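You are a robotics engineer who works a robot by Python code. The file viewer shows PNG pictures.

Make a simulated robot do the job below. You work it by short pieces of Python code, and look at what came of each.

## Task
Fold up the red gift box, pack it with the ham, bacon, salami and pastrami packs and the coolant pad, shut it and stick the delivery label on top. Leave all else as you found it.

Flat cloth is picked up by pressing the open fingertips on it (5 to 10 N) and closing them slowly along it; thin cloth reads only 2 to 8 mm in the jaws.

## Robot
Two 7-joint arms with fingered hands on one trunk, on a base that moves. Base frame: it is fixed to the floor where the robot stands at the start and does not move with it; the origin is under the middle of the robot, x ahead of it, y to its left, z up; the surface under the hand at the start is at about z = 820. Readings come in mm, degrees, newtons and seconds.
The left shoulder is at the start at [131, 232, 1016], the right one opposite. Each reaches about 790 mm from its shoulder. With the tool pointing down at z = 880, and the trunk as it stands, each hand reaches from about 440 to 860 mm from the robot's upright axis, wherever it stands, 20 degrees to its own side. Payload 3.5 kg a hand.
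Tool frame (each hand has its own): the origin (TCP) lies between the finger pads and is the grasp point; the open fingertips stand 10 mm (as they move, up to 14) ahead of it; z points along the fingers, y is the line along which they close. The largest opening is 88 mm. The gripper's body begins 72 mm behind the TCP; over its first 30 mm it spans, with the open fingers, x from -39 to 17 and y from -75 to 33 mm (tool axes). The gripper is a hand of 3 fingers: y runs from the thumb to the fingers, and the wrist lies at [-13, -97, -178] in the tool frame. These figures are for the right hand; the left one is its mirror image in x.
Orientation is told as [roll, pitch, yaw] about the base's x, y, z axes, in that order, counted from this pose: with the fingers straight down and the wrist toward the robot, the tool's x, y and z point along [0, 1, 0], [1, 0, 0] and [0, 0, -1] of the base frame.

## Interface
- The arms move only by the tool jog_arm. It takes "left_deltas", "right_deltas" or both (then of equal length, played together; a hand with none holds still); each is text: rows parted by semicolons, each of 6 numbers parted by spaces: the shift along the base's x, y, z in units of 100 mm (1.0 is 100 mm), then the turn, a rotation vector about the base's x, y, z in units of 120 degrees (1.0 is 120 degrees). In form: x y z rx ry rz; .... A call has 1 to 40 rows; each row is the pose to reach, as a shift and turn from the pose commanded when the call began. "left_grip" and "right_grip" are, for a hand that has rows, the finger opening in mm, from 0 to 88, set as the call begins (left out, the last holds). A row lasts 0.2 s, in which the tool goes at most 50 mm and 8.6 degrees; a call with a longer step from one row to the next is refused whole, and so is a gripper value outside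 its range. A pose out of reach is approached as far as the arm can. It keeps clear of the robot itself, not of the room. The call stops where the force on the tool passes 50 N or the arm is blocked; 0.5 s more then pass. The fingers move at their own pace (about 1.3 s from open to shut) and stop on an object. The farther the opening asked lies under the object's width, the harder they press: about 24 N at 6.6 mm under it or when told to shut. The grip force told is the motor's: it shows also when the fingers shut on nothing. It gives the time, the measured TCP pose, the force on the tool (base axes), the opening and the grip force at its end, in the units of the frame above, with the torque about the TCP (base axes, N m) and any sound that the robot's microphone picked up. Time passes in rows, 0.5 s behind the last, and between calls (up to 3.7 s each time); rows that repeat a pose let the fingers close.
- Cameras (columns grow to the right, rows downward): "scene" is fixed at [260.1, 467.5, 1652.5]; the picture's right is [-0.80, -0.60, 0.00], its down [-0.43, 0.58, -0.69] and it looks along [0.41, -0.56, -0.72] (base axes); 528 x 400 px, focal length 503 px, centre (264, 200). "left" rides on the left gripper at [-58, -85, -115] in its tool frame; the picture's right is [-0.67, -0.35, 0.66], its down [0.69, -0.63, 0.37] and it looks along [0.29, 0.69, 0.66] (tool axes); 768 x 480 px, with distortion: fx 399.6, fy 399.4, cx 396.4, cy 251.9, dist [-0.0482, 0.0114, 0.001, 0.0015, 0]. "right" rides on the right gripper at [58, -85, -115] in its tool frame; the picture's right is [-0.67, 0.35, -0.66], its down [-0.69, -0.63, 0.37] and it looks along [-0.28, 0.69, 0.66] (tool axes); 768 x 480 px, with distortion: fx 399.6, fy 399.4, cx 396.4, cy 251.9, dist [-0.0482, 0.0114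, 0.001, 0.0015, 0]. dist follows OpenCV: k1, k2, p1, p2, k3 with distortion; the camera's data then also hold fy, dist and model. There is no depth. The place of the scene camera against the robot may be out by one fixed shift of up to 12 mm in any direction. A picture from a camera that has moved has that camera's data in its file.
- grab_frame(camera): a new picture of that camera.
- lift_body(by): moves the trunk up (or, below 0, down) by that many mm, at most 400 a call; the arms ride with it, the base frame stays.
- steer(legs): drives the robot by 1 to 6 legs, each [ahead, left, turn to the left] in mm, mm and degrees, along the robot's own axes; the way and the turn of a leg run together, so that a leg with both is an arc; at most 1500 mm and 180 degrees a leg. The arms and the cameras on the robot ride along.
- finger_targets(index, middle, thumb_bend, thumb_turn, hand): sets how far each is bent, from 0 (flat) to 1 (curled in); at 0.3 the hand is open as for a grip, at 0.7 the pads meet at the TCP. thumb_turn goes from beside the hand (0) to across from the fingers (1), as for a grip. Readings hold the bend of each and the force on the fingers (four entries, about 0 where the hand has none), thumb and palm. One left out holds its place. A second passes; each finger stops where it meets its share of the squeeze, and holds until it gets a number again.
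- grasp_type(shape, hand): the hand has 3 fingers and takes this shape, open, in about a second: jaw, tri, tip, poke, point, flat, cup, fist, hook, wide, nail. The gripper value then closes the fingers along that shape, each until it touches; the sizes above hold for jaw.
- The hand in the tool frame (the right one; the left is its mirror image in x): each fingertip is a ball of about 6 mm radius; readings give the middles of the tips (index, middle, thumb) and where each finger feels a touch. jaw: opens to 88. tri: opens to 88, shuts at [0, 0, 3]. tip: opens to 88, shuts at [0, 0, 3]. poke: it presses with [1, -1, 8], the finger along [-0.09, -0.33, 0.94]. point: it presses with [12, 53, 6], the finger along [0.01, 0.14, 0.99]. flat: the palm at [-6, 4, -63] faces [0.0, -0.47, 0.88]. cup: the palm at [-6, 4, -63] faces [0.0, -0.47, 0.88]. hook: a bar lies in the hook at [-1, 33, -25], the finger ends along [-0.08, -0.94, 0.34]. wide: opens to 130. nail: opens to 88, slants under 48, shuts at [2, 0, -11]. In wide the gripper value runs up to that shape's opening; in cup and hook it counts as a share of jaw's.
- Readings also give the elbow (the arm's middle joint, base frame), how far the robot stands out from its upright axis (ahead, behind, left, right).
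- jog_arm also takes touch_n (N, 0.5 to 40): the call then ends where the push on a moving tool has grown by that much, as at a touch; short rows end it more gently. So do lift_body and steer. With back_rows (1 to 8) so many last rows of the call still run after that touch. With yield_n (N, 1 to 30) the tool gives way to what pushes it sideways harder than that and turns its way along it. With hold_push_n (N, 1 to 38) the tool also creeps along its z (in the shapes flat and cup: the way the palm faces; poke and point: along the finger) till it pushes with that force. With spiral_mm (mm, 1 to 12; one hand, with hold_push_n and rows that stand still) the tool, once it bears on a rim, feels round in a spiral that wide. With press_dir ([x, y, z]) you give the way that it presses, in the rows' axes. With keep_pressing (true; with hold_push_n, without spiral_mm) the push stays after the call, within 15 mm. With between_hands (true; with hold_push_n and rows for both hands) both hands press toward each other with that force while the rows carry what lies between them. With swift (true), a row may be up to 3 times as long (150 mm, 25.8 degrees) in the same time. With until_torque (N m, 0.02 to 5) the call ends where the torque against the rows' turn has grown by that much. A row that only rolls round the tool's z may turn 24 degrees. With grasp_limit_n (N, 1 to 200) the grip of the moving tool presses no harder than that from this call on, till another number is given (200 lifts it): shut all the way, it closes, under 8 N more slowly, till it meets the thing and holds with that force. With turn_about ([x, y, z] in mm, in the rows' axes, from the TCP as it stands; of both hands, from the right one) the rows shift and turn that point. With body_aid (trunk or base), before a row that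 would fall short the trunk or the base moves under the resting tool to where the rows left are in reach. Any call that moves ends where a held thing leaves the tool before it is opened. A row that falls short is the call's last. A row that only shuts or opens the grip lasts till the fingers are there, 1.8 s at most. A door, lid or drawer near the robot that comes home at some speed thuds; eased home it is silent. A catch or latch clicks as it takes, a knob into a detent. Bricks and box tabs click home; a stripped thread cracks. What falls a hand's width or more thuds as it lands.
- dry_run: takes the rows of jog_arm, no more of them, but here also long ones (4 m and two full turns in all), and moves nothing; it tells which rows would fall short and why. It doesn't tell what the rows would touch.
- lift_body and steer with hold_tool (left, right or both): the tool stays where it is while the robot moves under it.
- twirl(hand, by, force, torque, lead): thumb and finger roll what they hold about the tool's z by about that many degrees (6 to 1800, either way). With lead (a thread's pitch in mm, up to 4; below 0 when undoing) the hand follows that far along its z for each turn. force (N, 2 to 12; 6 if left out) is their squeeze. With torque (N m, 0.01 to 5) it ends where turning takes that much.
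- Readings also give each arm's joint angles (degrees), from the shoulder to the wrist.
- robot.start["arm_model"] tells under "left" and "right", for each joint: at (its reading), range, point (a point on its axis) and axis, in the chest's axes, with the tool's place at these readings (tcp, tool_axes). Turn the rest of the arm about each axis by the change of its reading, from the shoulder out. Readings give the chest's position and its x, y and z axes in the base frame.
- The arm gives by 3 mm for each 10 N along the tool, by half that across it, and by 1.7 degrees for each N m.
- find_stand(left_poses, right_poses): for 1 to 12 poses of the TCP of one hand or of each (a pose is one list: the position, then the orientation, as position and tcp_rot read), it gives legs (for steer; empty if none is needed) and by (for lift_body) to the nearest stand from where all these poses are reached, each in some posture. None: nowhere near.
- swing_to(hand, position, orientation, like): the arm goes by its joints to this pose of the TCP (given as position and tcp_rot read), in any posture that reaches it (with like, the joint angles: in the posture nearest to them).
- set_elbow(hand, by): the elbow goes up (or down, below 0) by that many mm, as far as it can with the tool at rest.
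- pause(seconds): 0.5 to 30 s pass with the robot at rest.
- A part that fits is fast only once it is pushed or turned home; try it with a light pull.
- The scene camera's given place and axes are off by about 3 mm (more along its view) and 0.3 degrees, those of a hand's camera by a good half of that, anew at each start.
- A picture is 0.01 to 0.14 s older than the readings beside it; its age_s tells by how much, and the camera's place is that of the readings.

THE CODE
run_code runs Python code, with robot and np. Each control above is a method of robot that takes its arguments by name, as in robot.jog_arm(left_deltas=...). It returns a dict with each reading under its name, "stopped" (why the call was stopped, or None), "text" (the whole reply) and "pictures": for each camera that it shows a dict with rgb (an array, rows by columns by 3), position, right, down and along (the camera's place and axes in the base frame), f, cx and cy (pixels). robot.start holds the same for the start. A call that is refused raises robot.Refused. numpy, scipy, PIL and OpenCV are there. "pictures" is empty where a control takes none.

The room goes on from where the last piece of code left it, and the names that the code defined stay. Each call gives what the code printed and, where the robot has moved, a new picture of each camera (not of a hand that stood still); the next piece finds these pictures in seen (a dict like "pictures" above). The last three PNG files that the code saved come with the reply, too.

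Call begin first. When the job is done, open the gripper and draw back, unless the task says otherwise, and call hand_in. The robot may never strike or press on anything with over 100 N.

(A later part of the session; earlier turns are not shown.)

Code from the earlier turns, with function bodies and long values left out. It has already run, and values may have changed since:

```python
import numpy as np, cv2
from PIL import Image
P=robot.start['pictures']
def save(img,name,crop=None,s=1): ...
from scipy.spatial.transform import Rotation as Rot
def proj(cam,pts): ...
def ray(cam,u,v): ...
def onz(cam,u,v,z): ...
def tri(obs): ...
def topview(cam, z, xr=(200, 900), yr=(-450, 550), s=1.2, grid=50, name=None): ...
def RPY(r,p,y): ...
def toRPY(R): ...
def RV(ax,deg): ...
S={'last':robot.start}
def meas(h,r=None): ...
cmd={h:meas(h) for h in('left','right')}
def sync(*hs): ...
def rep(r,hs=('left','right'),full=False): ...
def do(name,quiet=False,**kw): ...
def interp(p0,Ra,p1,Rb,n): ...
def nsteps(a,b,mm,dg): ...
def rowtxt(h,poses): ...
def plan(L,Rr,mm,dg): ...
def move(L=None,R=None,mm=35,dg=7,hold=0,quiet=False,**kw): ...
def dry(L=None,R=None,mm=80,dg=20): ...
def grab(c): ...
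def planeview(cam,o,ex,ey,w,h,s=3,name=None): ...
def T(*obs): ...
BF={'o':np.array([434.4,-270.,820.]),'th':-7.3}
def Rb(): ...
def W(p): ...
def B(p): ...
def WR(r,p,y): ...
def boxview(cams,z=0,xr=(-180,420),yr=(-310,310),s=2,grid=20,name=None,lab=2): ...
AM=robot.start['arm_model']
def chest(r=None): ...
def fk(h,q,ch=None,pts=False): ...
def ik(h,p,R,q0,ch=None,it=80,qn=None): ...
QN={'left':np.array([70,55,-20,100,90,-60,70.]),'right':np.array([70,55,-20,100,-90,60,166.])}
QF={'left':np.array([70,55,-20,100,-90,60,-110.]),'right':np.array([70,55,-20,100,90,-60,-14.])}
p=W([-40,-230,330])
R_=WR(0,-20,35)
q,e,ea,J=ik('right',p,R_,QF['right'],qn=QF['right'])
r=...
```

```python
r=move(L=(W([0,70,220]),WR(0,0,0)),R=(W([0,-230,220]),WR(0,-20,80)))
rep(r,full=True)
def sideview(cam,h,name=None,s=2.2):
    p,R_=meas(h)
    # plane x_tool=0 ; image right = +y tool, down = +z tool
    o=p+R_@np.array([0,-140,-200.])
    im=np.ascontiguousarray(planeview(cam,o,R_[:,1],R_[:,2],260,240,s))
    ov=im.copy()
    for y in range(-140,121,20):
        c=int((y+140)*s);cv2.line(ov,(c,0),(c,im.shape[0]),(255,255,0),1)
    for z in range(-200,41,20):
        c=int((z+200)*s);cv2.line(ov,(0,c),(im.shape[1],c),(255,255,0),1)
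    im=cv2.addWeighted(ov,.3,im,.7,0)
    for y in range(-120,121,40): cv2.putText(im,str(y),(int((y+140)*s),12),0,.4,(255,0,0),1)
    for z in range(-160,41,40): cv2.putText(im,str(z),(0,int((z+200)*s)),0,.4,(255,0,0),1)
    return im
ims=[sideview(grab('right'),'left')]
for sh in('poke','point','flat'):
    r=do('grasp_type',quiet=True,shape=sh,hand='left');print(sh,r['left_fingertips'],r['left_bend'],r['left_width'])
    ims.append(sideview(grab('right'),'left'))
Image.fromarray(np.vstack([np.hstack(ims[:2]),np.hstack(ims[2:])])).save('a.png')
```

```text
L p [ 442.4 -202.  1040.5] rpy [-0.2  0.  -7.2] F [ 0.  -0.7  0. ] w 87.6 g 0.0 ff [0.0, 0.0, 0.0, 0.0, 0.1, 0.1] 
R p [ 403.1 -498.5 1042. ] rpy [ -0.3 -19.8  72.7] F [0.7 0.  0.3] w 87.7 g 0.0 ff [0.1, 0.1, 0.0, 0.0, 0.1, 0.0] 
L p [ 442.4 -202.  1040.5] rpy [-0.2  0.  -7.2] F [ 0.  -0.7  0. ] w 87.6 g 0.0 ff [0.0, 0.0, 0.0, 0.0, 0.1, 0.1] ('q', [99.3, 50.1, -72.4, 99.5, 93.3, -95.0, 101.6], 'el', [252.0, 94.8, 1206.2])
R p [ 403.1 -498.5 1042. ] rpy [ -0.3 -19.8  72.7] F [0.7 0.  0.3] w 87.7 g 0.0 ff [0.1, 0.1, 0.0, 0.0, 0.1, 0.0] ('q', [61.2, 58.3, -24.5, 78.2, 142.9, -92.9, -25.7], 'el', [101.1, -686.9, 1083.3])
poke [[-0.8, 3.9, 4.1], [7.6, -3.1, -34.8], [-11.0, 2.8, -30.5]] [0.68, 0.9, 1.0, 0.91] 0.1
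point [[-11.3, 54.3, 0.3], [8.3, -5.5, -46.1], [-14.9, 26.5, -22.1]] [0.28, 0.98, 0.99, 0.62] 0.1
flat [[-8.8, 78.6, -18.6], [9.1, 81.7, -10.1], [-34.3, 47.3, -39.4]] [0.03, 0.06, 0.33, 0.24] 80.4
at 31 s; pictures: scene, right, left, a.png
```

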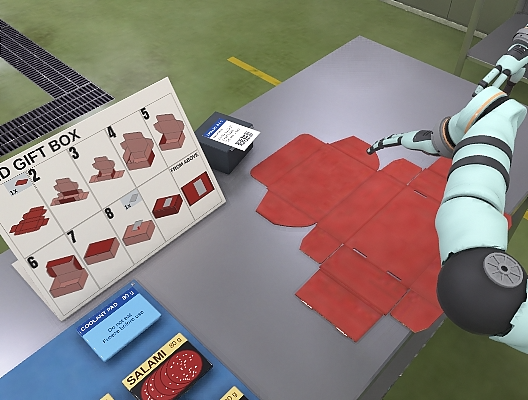

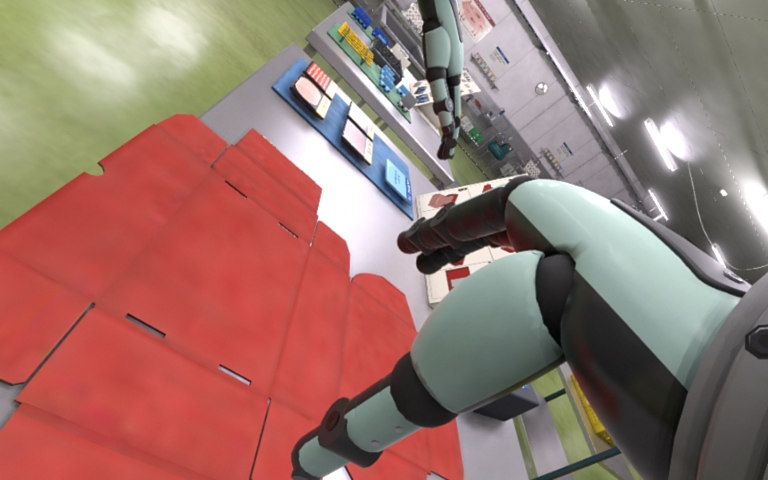

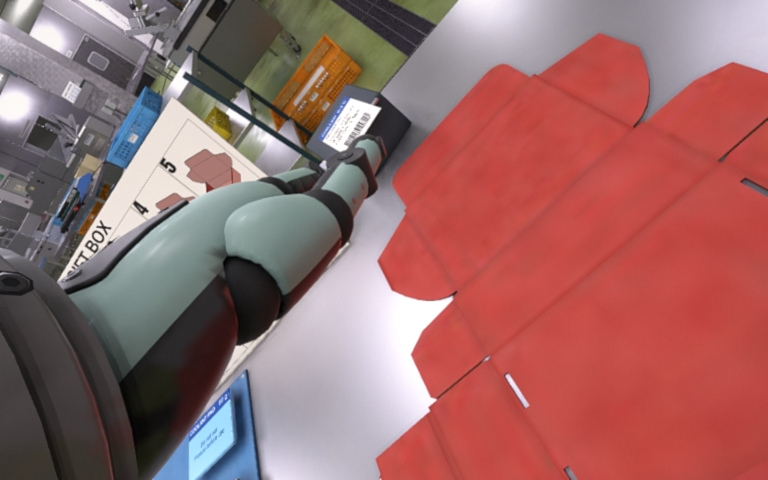

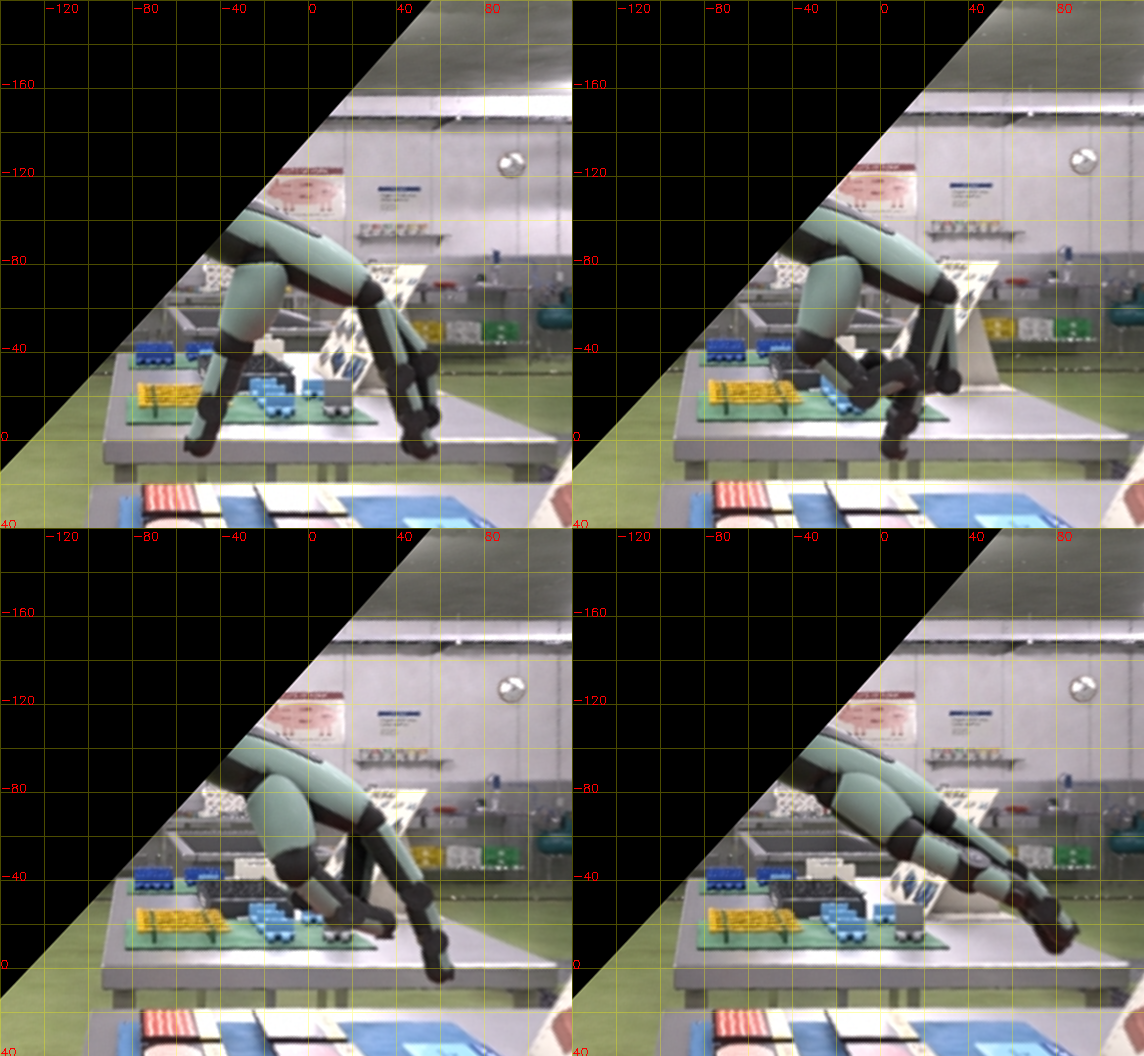

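```python
def grip(h,w,n=1,quiet=True,**kw):
    r=robot.jog_arm(**{h+'_deltas':'; '.join(['0 0 0 0 0 0']*n),h+'_grip':w},**kw);S['last']=r
    if not quiet: rep(r,[h])
    return r
do('grasp_type',quiet=True,shape='jaw',hand='left')
r=move(L=(W([60,90,130]),WR(0,0,0)))
ims=[]
for sh,w in(('jaw',30),('jaw',0),('nail',40),('nail',0),('hook',None),('wide',None)):
    if sh!=S['last']['left_shape']: r=do('grasp_type',quiet=True,shape=sh,hand='left')
    if w is not None: r=grip('left',w)
    print(sh,w,r['left_fingertips'],r['left_bend'],r['left_width'])
    ims.append(sideview(grab('right'),'left',s=2))
Image.fromarray(np.vstack([np.hstack(ims[:3]),np.hstack(ims[3:])])).save('a.png')
do('grasp_type',quiet=True,shape='jaw',hand='left');
```

```text
L p [ 502.9 -188.1  951.1] rpy [-0.2  0.1 -7.2] F [ 0.6  0.4 -0.2] w 84.2 g 0.1 ff [0.1, 0.0, 0.0, 0.0, 0.1, 0.0] 
jaw 30 [[-5.0, 19.6, 3.1], [9.1, 21.5, 3.7], [0.2, -21.6, 3.3]] [0.57, 0.56, 0.56, 1.0] 30.2
jaw 0 [[-7.1, 2.0, 3.1], [9.8, -0.4, 1.9], [1.6, -0.8, 1.1]] [0.71, 0.72, 0.7, 1.0] 0.1
nail 40 [[-1.3, 25.5, -10.4], [7.0, -3.0, -38.7], [-0.8, -25.7, -10.5]] [0.6, 0.93, 0.39, 1.0] 40.1
nail 0 [[-3.6, 3.2, -9.4], [7.4, -3.2, -39.8], [-2.4, -5.9, -11.3]] [0.76, 0.93, 0.54, 1.0] 0.0
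hook None [[-6.4, 27.9, -13.1], [9.5, 33.3, -7.3], [-41.7, 41.9, -36.2]] [0.59, 0.5, 0.74, 0.14] 39.8
wide None [[-4.8, 70.2, -11.3], [9.7, 67.7, -9.2], [-8.1, -64.6, -8.3]] [0.14, 0.17, 0.0, 0.79] 107.6
at 46 s; pictures: scene, left, a.png
```

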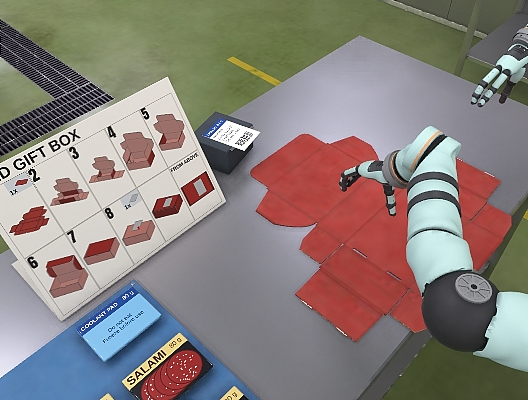

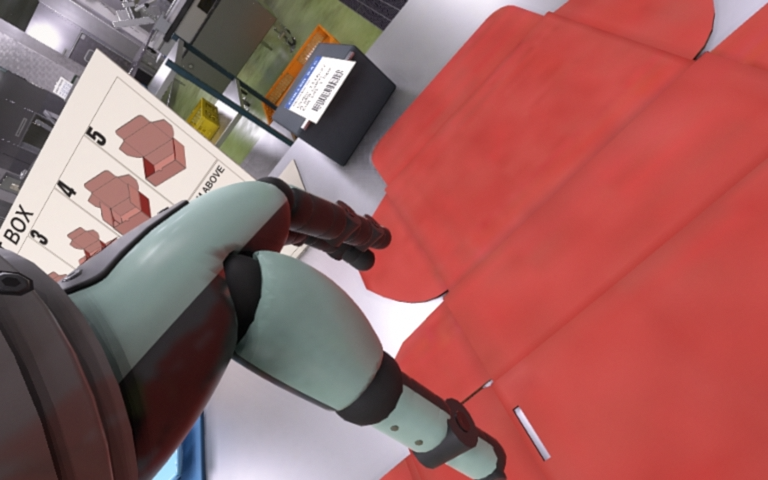

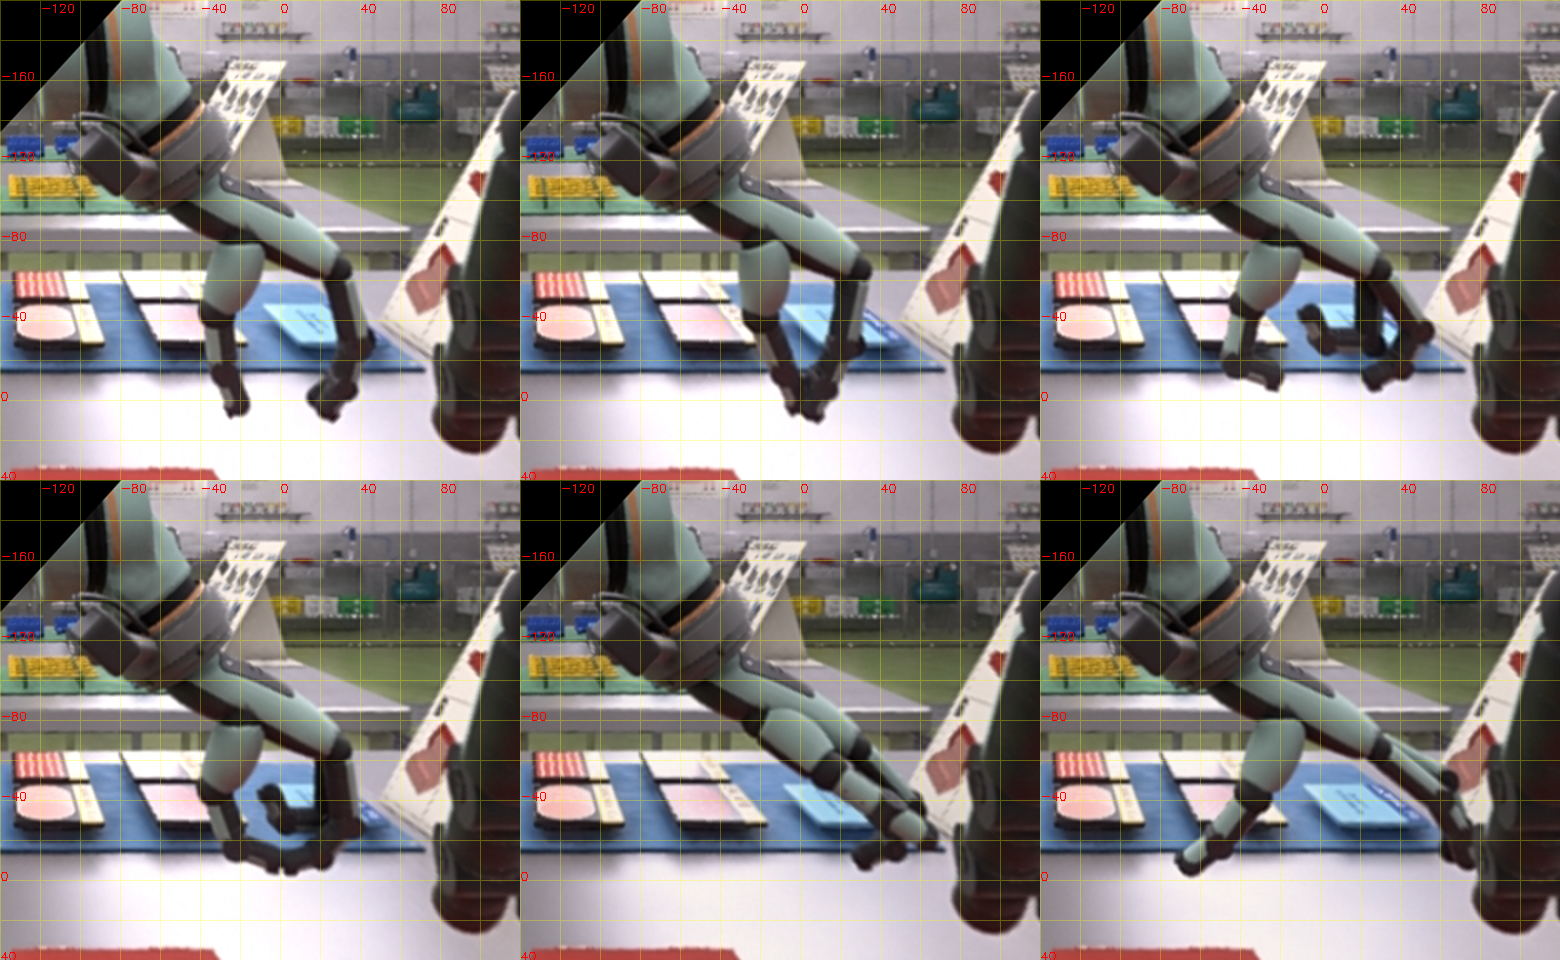

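```python
def tips(h,r=None):
    r=r or S['last'];p,R_=meas(h,r);return B(np.array(r[h+'_fingertips'])@R_.T+p)
def st(hs=('left','right')):
    r=S['last']
    for h in hs:
        p,R_=meas(h)
        print(h[0].upper(),'B',B(p),'rpy',toRPY(Rb().T@R_),'F',np.array(r[h+'_contact_force'])@Rb(),'tips',tips(h).round(1).tolist(),'ff',r[h+'_finger forces'],'w',r[h+'_width'],'q',np.round(r[h+'_joint angles']).astype(int).tolist())
def at(pt,R_,off=(0,0,0)):
    "TCP pose that puts the tool-frame point off at box point pt"
    return (W(pt)-R_@np.array(off,float),R_)
def mv(L=None,R=None,**kw):
    r=move(L,R,quiet=True,**kw)
    if r['stopped']: print('STOPPED:',r['stopped'])
    extra=[l for l in r['text'].split('\n') if not l.startswith(('left_','right_','t:','trunk travel','robot x','stands out','chest ','left joints allow','right joints allow'))]
    if extra: print(extra)
    st([h for h,w in(('left',L),('right',R)) if w is not None]);return r
def shape(h,s): return do('grasp_type',quiet=True,shape=s,hand=h)
shape('right','flat')
r=mv(L=at((35,45,30),WR(0,0,-75)),R=at((-150,-200,200),WR(0,-30,30)),left_grip=60)
r=mv(L=at((35,45,0),WR(0,0,-75)),touch_n=3,mm=4)
r=do('pause',seconds=1,quiet=True);st()
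```

```text
OFF right 15.0 3.9
t: 49.6
left_position: [474.6, -230.4, 850.3]
left_tcp_rot: [-0.3, -0.1, -82.2]
left_contact_force: [-0.3, -0.7, -0.5]
left_wrist_torque: [0.0, 0.04, 0.03]
left_width: 61.8
left_grip_force: 0.1
left_shape: jaw
left_bend: [0.43, 0.43, 0.42, 0.99]
left_finger forces: [0.0, 0.0, 0.0, 0.0, 0.0, 0.0]
lef
['right hand out of reach, approached as far as the arm can: row 11 (row 11: joint 4 at its end (1 is at the shoulder); short by 13.0 mm and 4.0 degrees)']
L B [34.8 44.4 30.3] rpy [ -0.3  -0.1 -74.9] F [-0.2 -0.7 -0.5] tips [[39.5, 8.7, 26.5], [52.7, 11.1, 26.9], [25.7, 78.7, 27.0]] ff [0.0, 0.0, 0.0, 0.0, 0.0, 0.0] w 61.8 q [74, 33, -59, 60, 115, -68, -26]
R B [-135.8 -202.4  204.2] rpy [ -0.4 -29.   34. ] F [ 0.5 -1.1 -0.7] tips [[-90.2, -161.0, 258.8], [-72.3, -171.1, 262.0], [-137.2, -161.2, 260.9]] ff [0.0, 0.0, 0.0, 0.1, 0.1, 0.1] w 0.1 q [19, 60, 1, 144, 71, -71, 46]
STOPPED: stopped in row 7 (left hand): the force on the tool changed by as much as was asked; the commanded pose now lies on the row's line, as far along as the tool got
["stopped in row 7 (left hand): the force on the tool changed by as much as was asked; the commanded pose now lies on the row's line, as far along as the tool got"]
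L B [36.1 42.9 12.1] rpy [ -0.3  -0.2 -74.9] F [ 0.7 -0.8  1.5] tips [[40.8, 7.2, 8.3], [54.0, 9.6, 8.8], [27.0, 77.2, 8.8]] ff [0.0, 1.2, 0.0, 0.1, 0.1, 0.0] w 61.8 q [73, 31, -58, 58, 114, -67, -28]
L B [35.3 42.4 13.9] rpy [ -0.3  -0.3 -74.9] F [-0.4  0.2  2.8] tips [[39.9, 6.7, 10.2], [53.1, 9.9, 10.4], [26.1, 76.7, 10.5]] ff [0.0, 2.1, 0.1, 0.0, 0.0, 0.1] w 62.2 q [73, 31, -58, 58, 114, -67, -28]
R B [-135.7 -202.2  203.7] rpy [ -0.4 -29.   34. ] F [-0.4 -0.2 -0.1] tips [[-91.2, -159.5, 260.7], [-72.2, -170.9, 261.5], [-137.1, -161.0, 260.4]] ff [0.0, 0.0, 0.0, 0.0, 0.0, 0.0] w 0.1 q [20, 60, 1, 144, 71, -70, 46]
at 52 s; pictures: scene, right, left
```

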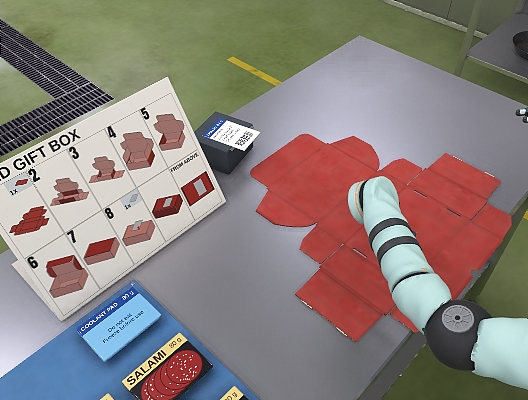

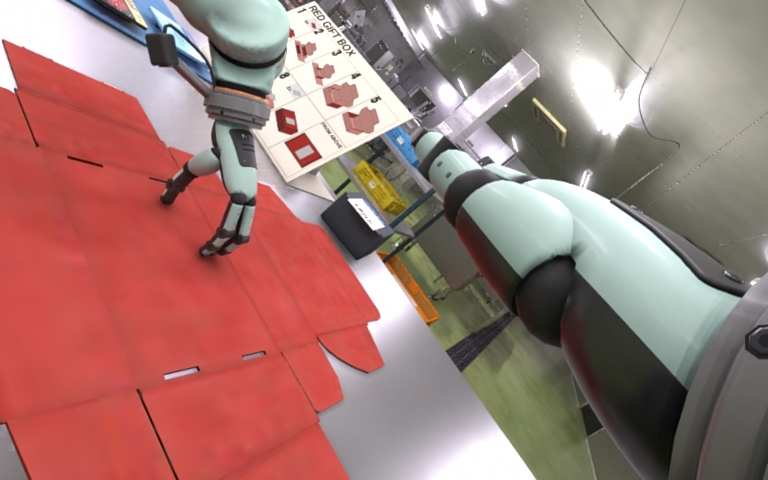

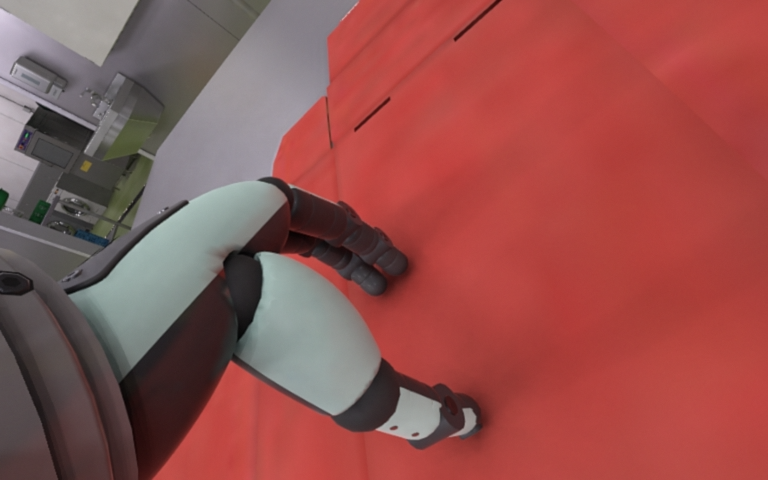

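```python
def press(h,n=6,rows=8,keep=True,**kw):
    r=robot.jog_arm(**{h+'_deltas':'; '.join(['0 0 0 0 0 0']*rows)},hold_push_n=n,keep_pressing=keep,**kw);S['last']=r;sync(h)
    if r['stopped']: print('STOPPED',r['stopped'])
    st([h]);return r
r=press('left',6)
print(S['last']['right_fingertips'])
FT=np.array([0,84,-16.])
R1=WR(0,-38,15)
path=[at((-190,-90,120),R1,FT),at((-185,-55,20),R1,FT),at((-180,-50,-22),R1,FT)]
dry(R=path)
```

```text
L B [34.2 40.7 13.3] rpy [ -0.3  -0.1 -74.9] F [-0.1 -1.   6.6] tips [[38.5, 8.1, 9.2], [52.4, 8.6, 10.4], [25.9, 72.4, 11.0]] ff [1.6, 0.3, 0.0, 0.0, 4.1, 0.1] w 56.1 q [73, 31, -58, 58, 114, -67, -28]
[[10.3, 80.8, -20.5], [-9.7, 89.4, -16.5], [34.7, 46.6, -39.2]]
right hand would fall short: row 1, 2, 3, 4, 5, 6 (row 1: joint 4 at its end (1 is at the shoulder); short by 68.0 mm and 6.0 degrees; another posture of the arm reaches the last pose; with body_aid the robot looks for a place from which the rows are in reach)
right fingertips at the last pose, as now bent (base frame): [[242.0, -286.0, 799.0], [255.0, -304.0, 801.0], [201.0, -268.0, 793.0]]
at 54 s; pictures: scene, left
```

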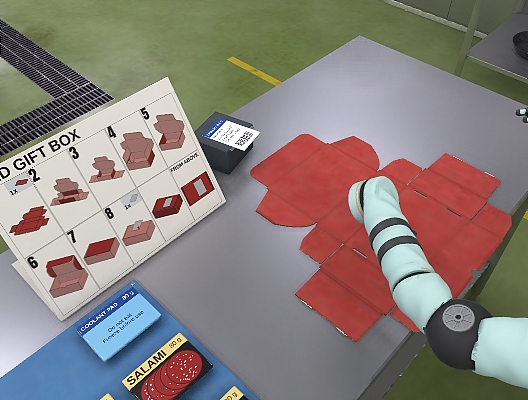

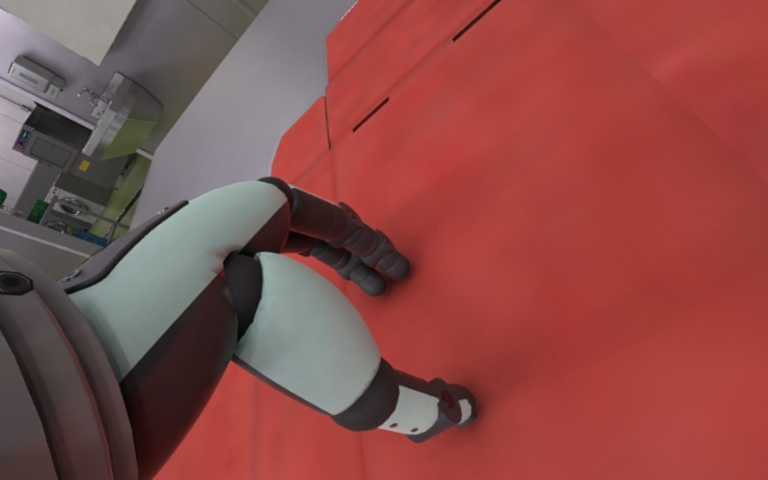

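```python
def chk(h,path,show=True):
    q=np.array(S['last'][h+'_joint angles'],float);prev=cmd[h];worst=0
    for p,R_ in path:
        for pp,RR in interp(*prev,p,R_,nsteps(prev,(p,R_),60,15)):
            q,e,ea,J=ik(h,pp,RR,q,it=15);worst=max(worst,e+3*ea)
        prev=(p,R_)
        if show: print(B(p),q.round().astype(int),round(e,1),round(ea,1),'wrist',B(J[5][1]),'elbow',B(J[3][1]))
    return worst
R1=WR(0,-38,40)
path=[at((-120,-150,130),R1,FT),at((-175,-110,50),R1,FT),at((-182,-70,-25),R1,FT)]
chk('right',path);dry(R=path)
```

```text
[-163.2 -186.2   65.7] [ -4  45 -10 134  57 -33   2] 0.0 0.0 wrist [-297.3 -315.4  146.1] elbow [-535.1 -469.6   99.3]
[-218.2 -146.2  -14.3] [-14  36 -21 130  45 -22 -12] 0.0 0.0 wrist [-352.3 -275.4   66.1] elbow [-595.  -428.7   78. ]
[-225.2 -106.2  -89.3] [-11  30 -31 116  39  -9 -21] 0.0 0.0 wrist [-359.3 -235.4   -8.9] elbow [-587.8 -397.1   56. ]
every row is in reach
right fingertips at the last pose, as now bent (base frame): [[235.0, -310.0, 796.0], [253.0, -320.0, 798.0], [189.0, -310.0, 790.0]]
at 54 s; pictures: scene
```

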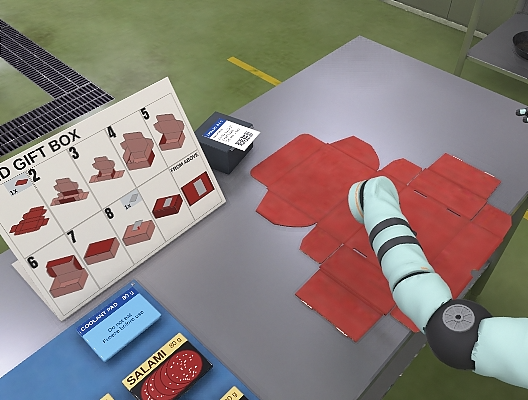

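```python
path=[at((-120,-150,130),R1,FT),at((-186,-110,50),R1,FT),at((-186,-70,-22),R1,FT)]
r=mv(R=path);st(['left'])
```

```text
R B [-228.4 -104.4  -88.3] rpy [ -0.1 -37.7  39.9] F [-0.7 -0.2 -0.3] tips [[-195.6, -63.5, -22.7], [-175.7, -72.9, -20.6], [-240.8, -69.4, -28.8]] ff [0.0, 0.0, 0.0, 0.1, 0.2, 0.0] w 0.1 q [-12, 30, -32, 117, 34, -10, -16]
L B [34.  40.6 13.3] rpy [ -0.3  -0.1 -74.9] F [ 0.6 -1.5  5.1] tips [[38.6, 5.9, 8.5], [52.2, 8.5, 10.4], [24.7, 72.9, 10.0]] ff [0.9, 0.9, 0.0, 0.0, 3.8, 0.0] w 58.1 q [73, 31, -58, 58, 114, -67, -28]
at 57 s; pictures: scene, right
```

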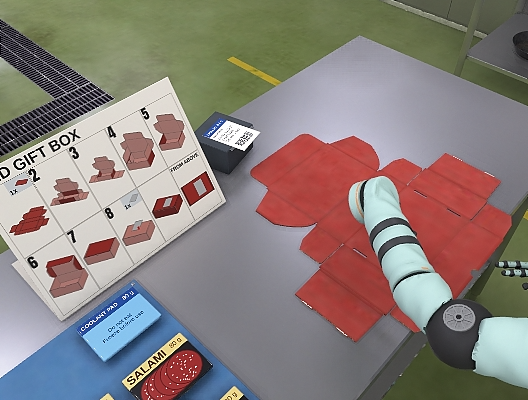

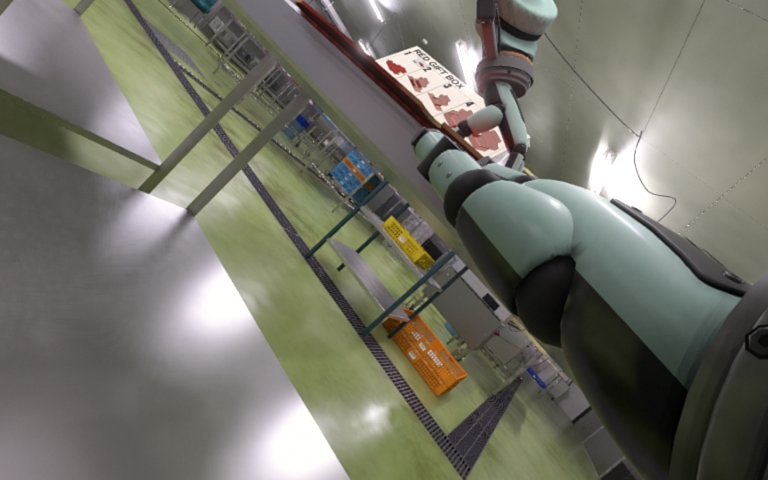

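```python
MT=np.array([-9.7,89.4,-16.5])
def fw(phi,s=66,Y=-50,r=7):
    a=np.radians(phi);return np.array([-79.5-s*np.cos(a)-r*np.sin(a),Y,2+s*np.sin(a)-r*np.cos(a)])
R2=WR(0,-38,25)
r=mv(R=[at((-172,-55,-20),R2,MT),at((-147,-50,-18),R2,MT)],mm=8)
r=mv(R=[at(fw(ph),R2,MT) for ph in(0,10,20,30,45)],mm=6,hold=3)
st(['left'])
```

```text
R B [-206.3  -65.6  -86.2] rpy [ -0.1 -38.   25.1] F [-0.7  0.   0.3] tips [[-164.5, -34.6, -20.3], [-147.6, -48.8, -18.1], [-209.6, -28.8, -26.7]] ff [0.1, 0.1, 0.0, 0.0, 0.0, 0.0] w 0.1 q [-20, 2, -26, 114, 20, -15, -22]
R B [-189.2  -64.1  -25.7] rpy [ -0.1 -37.8  25.2] F [-1.4  0.5 -2.7] tips [[-147.2, -32.9, 40.0], [-132.0, -46.4, 43.3], [-192.4, -27.1, 33.8]] ff [0.1, 2.9, 0.0, 0.1, 0.1, 0.0] w 0.1 q [-19, -1, -25, 125, 17, -31, -13]
L B [34.  42.4 20.5] rpy [ -0.3   0.2 -74.9] F [ 1.9 -1.4  7.6] tips [[38.6, 5.4, 16.8], [52.3, 9.8, 17.0], [23.7, 78.9, 19.2]] ff [0.0, 0.0, 0.1, 0.0, 7.4, 0.1] w 60.2 q [74, 31, -58, 58, 114, -68, -27]
at 63 s; pictures: scene, right, left
```

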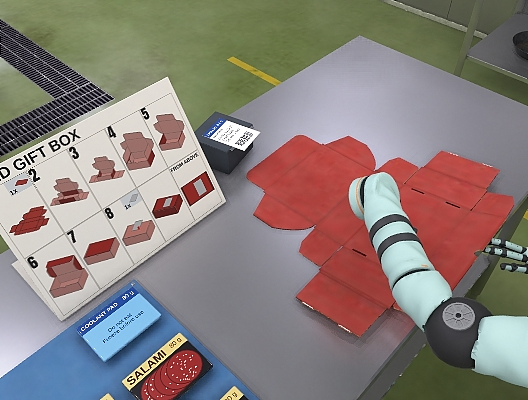

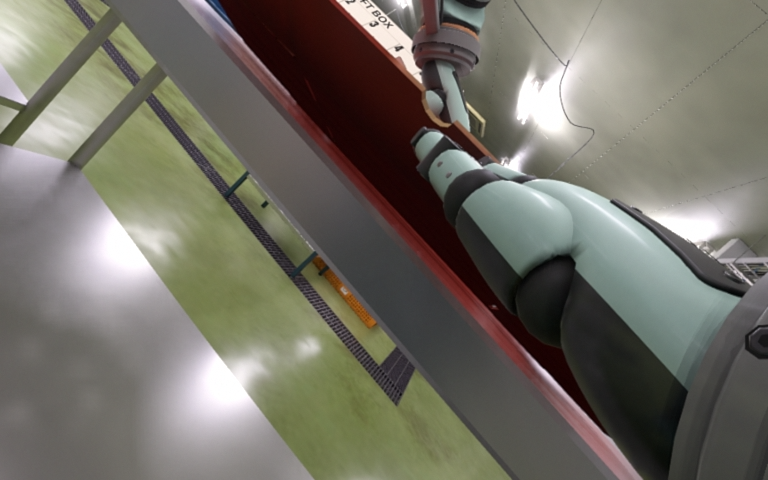

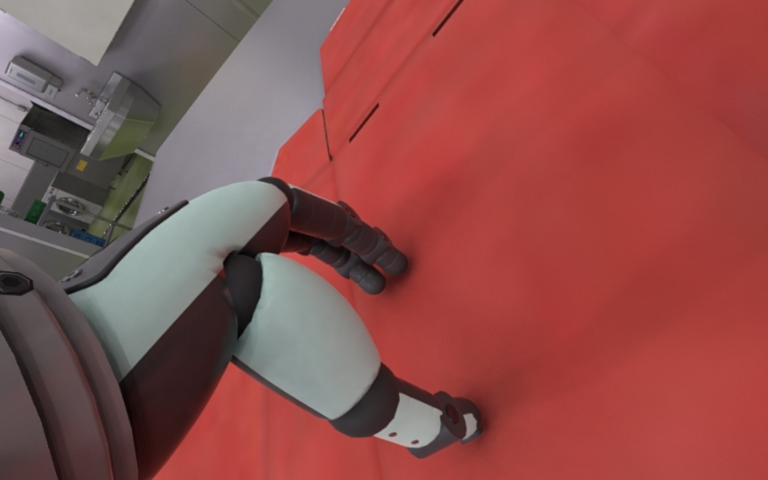

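```python
r=mv(R=[at(fw(ph),R2,MT) for ph in(30,15,0)]+[at((-147,-50,-12),R2,MT)],mm=8)
r=do('pause',seconds=1,quiet=True);st();sync('left')
r=mv(L=at((20,45,110),WR(0,10,-80)))
g=grab('left')
boxview(g,z=3,xr=(-180,220),yr=(-310,200),s=2,name='a.png');
boxview(grab('scene'),z=3,name='b.png');
```

```text
R B [-206.8  -64.3  -80. ] rpy [ -0.1 -37.8  25.1] F [-1.4  0.6 -0.5] tips [[-164.7, -33.2, -14.3], [-148.4, -47.2, -11.9], [-209.9, -27.4, -20.5]] ff [0.0, 0.1, 0.0, 0.0, 0.1, 0.0] w 0.1 q [-20, 2, -26, 116, 15, -16, -16]
L B [33.2 44.3 11.5] rpy [ -0.2  -0.5 -74.8] F [0.6 0.3 5.7] tips [[36.9, 7.9, 8.0], [51.6, 11.7, 8.5], [23.3, 79.3, 8.0]] ff [0.1, 5.5, 0.1, 0.1, 0.5, 0.0] w 60.6 q [72, 31, -58, 58, 114, -67, -28]
R B [-206.4  -64.1  -80.2] rpy [ -0.1 -37.9  25. ] F [-0.6  0.3 -0.5] tips [[-164.4, -33.2, -14.4], [-148.1, -47.2, -12.0], [-209.6, -27.3, -20.7]] ff [0.1, 0.1, 0.1, 0.0, 0.0, 0.0] w 0.1 q [-20, 2, -26, 115, 15, -16, -16]
L B [ 24.2  44.4 109. ] rpy [ -0.1  10.4 -80. ] F [-1.1 -0.5 -0.8] tips [[24.3, 9.2, 98.8], [39.3, 11.6, 99.2], [17.4, 80.2, 112.4]] ff [0.1, 0.0, 0.1, 0.0, 0.0, 0.0] w 60.9 q [85, 33, -61, 62, 120, -86, -14]
at 68 s; pictures: scene, right, left, a.png, b.png
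```

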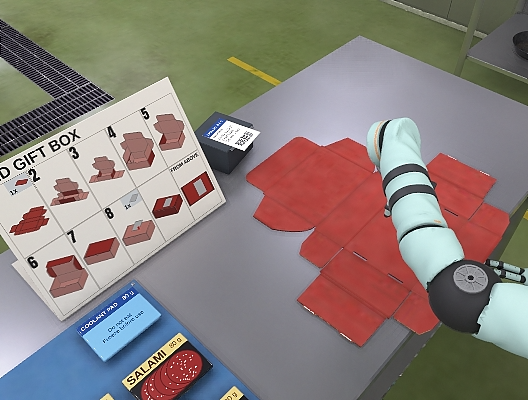

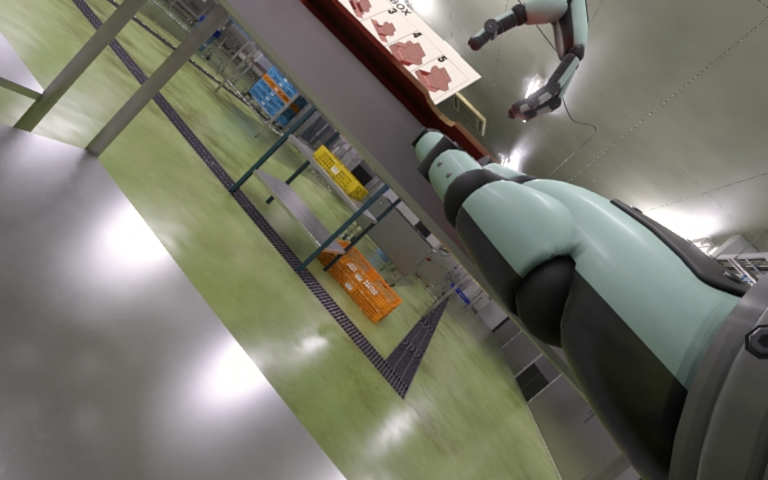

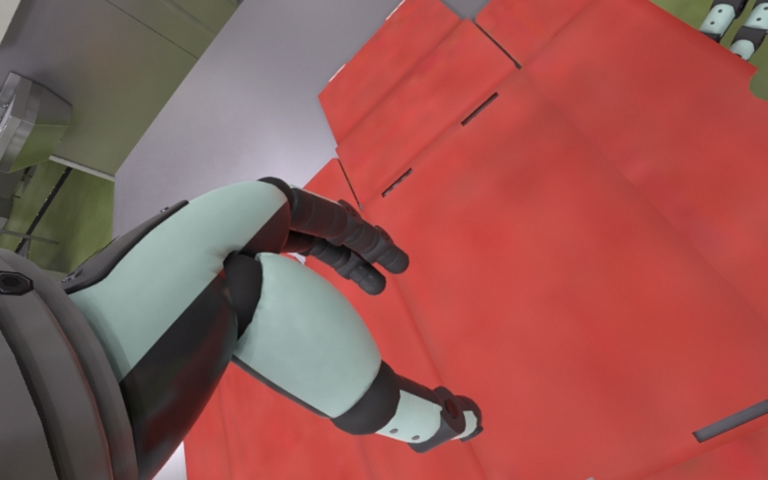

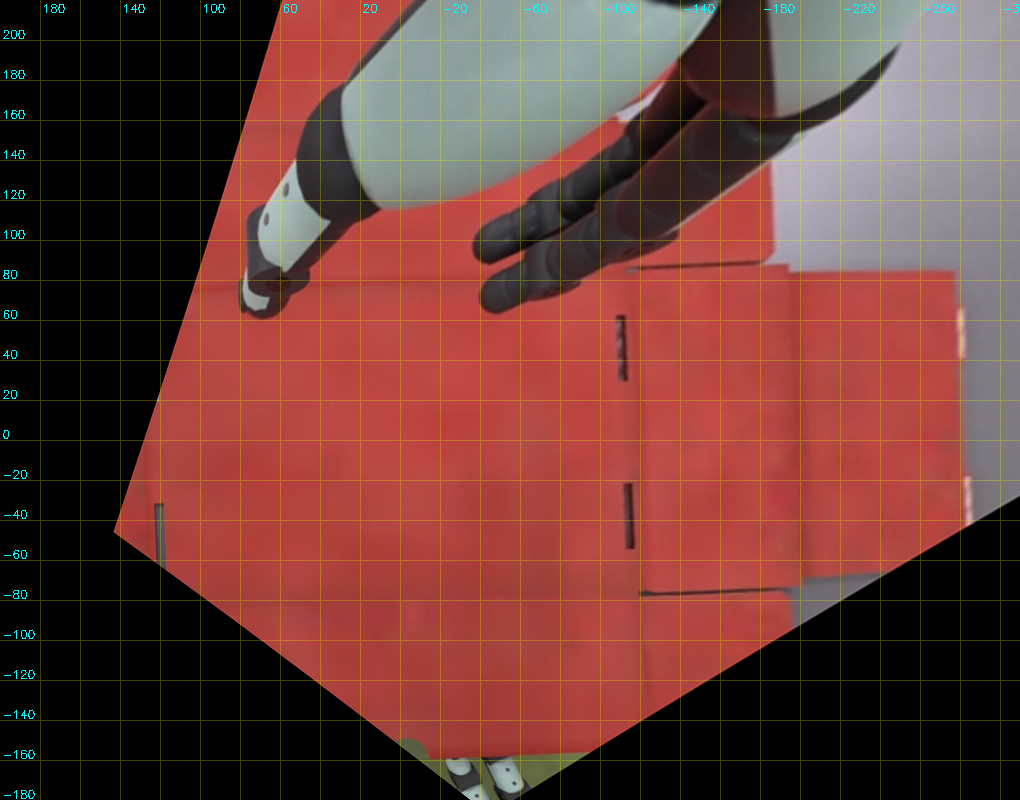

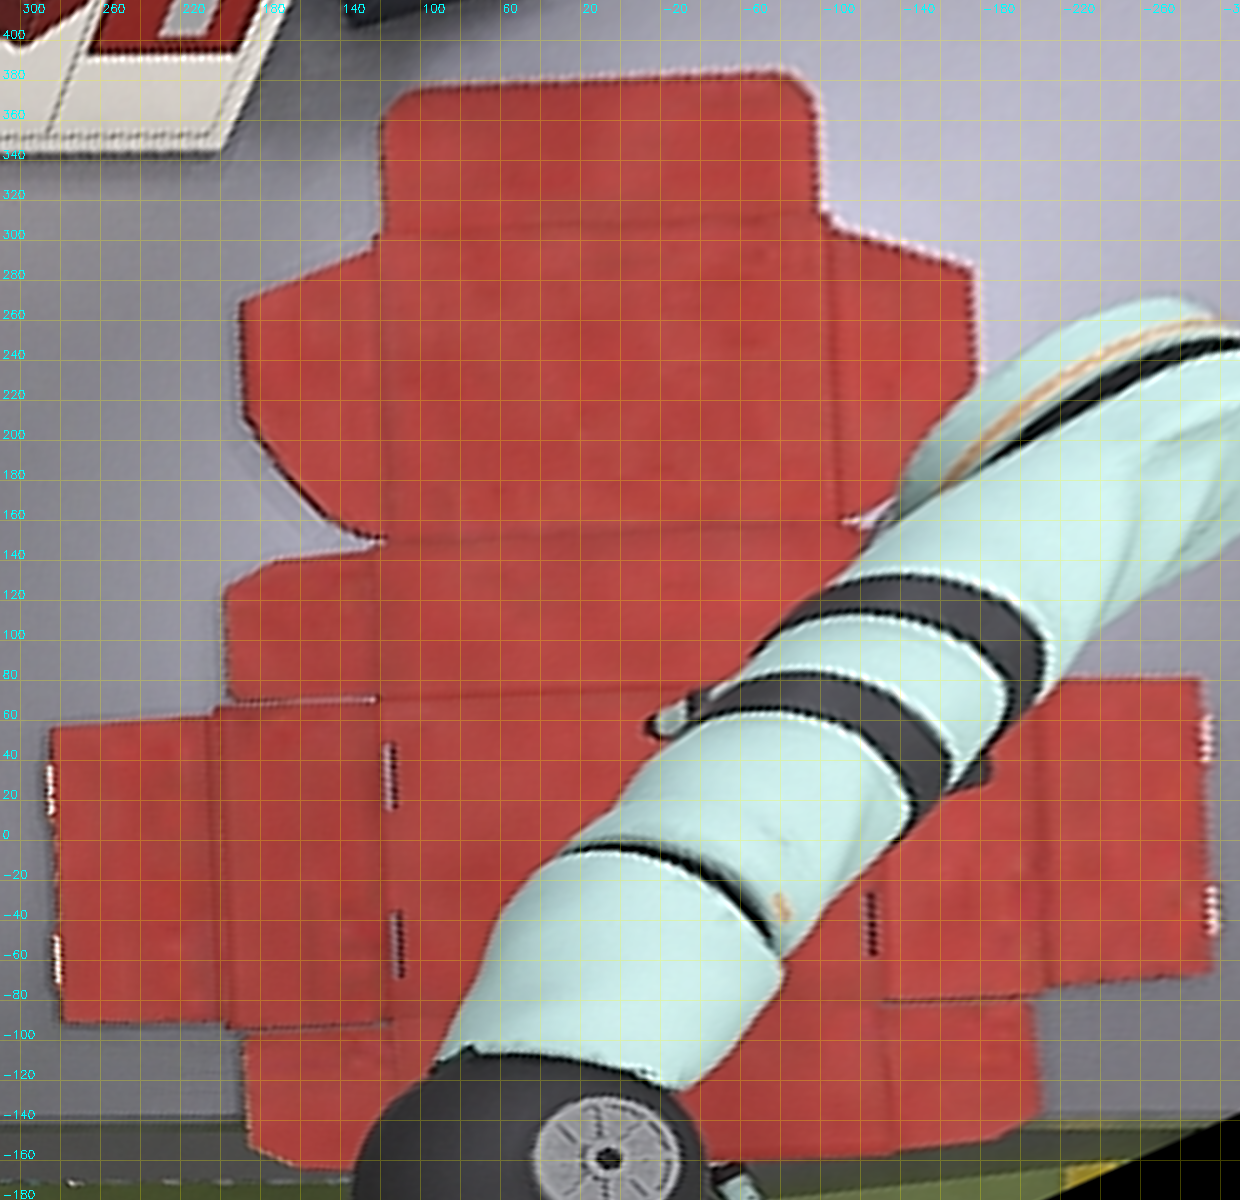

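```python
from scipy.optimize import least_squares
ZT=2.5
def mir(poly): return [(x,-y) for x,y in poly]
earF=[(-82,122.5),(-82,192),(-86,196),(-139,196),(-152,171),(-155,122.5)]
earB=[(83,122.5),(83,192),(87,196),(141,196),(154,171),(157,122.5)]
dust=[(162,114),(164,124),(170,137),(180,150),(200,166),(228,182),(285,182),(308,114)]
PAN={'floor':(None,None,None,[(-80,124),(81,124),(81,-124),(-80,-124)]),
 'F':('floor',(-80,0),(0,1),[(-80,122.5),(-158,122.5),(-158,-122.5),(-80,-122.5)]),
 'K':('floor',(81,0),(0,-1),[(81,122.5),(160,122.5),(160,-122.5),(81,-122.5)]),
 'FL':('F',(0,122.5),(1,0),earF),'FR':('F',(0,-122.5),(-1,0),mir(earF)),
 'KL':('K',(0,122.5),(1,0),earB),'KR':('K',(0,-122.5),(-1,0),mir(earB)),
 'lid':('K',(160,0),(0,-1),[(160,114),(315,114),(315,-114),(160,-114)]),
 'tuck':('lid',(315,0),(0,-1),[(315,109),(366,109),(381,103),(388,87),(388,-87),(381,-103),(366,-109),(315,-109)]),
 'DL':('lid',(0,114),(1,0),dust),'DR':('lid',(0,-114),(-1,0),mir(dust))}
for sfx,sg in(('L',1),('R',-1)):
    f=(lambda p:p) if sg>0 else mir
    PAN['S'+sfx]=('floor',(0,124.5*sg),(sg,0),f([(-80.5,124.5),(82,124.5),(82,203.5),(-80.5,203.5)]))
    PAN['T'+sfx]=('S'+sfx,(0,203.5*sg),(sg,0),f([(-76.5,203.5),(77.5,203.5),(77.5,210),(-76.5,210)]))
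    PAN['I'+sfx]=('T'+sfx,(0,210*sg),(sg,0),f([(-76.5,210),(77.5,210),(74.5,286),(-73.5,286)]))
ANG={k:0. for k in PAN}
def ptf(k,A):
    par,o,ax,_=PAN[k]
    if par is None: return np.eye(3),np.array([0,0,ZT])
    Rp,tp=ptf(par,A);o=np.array([*o,0.]);Rk=RV([*ax,0],A.get(k,0)+1e-9)
    return Rp@Rk,tp+Rp@(o-Rk@o)
def ppt(k,xy,A=None,n=0):
    Rk,t=ptf(k,A or ANG);xy=np.atleast_2d(np.array(xy,float))
    out=np.c_[xy,np.full(len(xy),n)]@Rk.T+t
    return out if len(out)>1 else out[0]
SL=[[(x0,sg*115),(x1,sg*115),(x1,sg*120),(x0,sg*120)] for sg in(1,-1) for x0,x1 in((27.5,60),(-57,-24.5))]
def overlay(cam,A=None,s=1.6,crop=None,name=None,only=None):
    A=A or ANG
    im=cam['rgb'];x0=y0=0
    if crop: im=im[crop[1]:crop[3],crop[0]:crop[2]];x0,y0=crop[:2]
    im=cv2.resize(im,None,fx=s,fy=s,interpolation=cv2.INTER_CUBIC)
    polys=[ppt(k,v[3],A) for k,v in PAN.items() if only is None or k in only]+[ppt('floor',p,A) for p in SL]
    for pl_ in polys:
        pts=np.vstack([np.linspace(pl_[i],pl_[(i+1)%len(pl_)],8) for i in range(len(pl_))])
        Wp=W(pts);d=Wp-cam['position'];cz=(d@cam['along'])/np.linalg.norm(d,axis=1)
        uv=(proj(cam,Wp)-[x0,y0]+.5)*s-.5
        for i in range(len(uv)-1):
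            if cz[i]>.5 and cz[i+1]>.5: cv2.line(im,tuple((uv[i]*16).astype(int)),tuple((uv[i+1]*16).astype(int)),(0,255,255),1,cv2.LINE_AA,4)
    if name: Image.fromarray(im).save(name)
    return im
# scene calibration on the start picture (pixels read from the 4x crop at 220,100)
obs=[((74.5,-286),(902,212)),((-73.5,-286),(1125,325)),((81,-123),(751,340)),((-80,-123),(1003,482)),((81,123),(492,578)),((-80,123),(757,757)),((-73.5,286),(545,968)),((285,182),(144,444)),((285,-182),(534,143)),((161,-114),(632,284)),((161,114),(387,492)),((141,196),(318,596))]
uv=np.array([[(o[1][0]+.5)/4-.5+220,(o[1][1]+.5)/4-.5+100] for o in obs]);pw=W([[*o[0],ZT] for o in obs])
def adj(cam,x):
    c=dict(cam);Rr=Rot.from_rotvec(np.radians(x[3:6])).as_matrix()
    c['position']=cam['position']+x[:3]
    for k in('right','down','along'): c[k]=Rr@cam[k]
    return c
f=lambda x:np.r_[(proj(adj(P['scene'],x),pw)-uv).ravel(),x[:3]/10,x[3:]/.4]
sol=least_squares(f,np.zeros(6));SCX=sol.x;print(SCX,np.abs(sol.fun).max())
def grab(c):
    r=robot.grab_frame(camera=c);cam=r['pictures'][c]
    return adj(cam,SCX) if c=='scene' else cam
BF0={'o':BF['o'].copy(),'th':BF['th']}
def shiftBF(dx,dy,dth):
    BF['o']=W([dx,dy,0]);BF['th']+=dth
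shiftBF(-1.5,4.5,2.1)
overlay(grab('scene'),s=3.5,crop=(220,100,528,360),name='a.png');overlay(g,name='b.png');
```

```text
[ 4.   5.6  4.4  0.3 -0.2 -0.1] 0.7936021116897113
at 68 s; pictures: a.png, b.png
```

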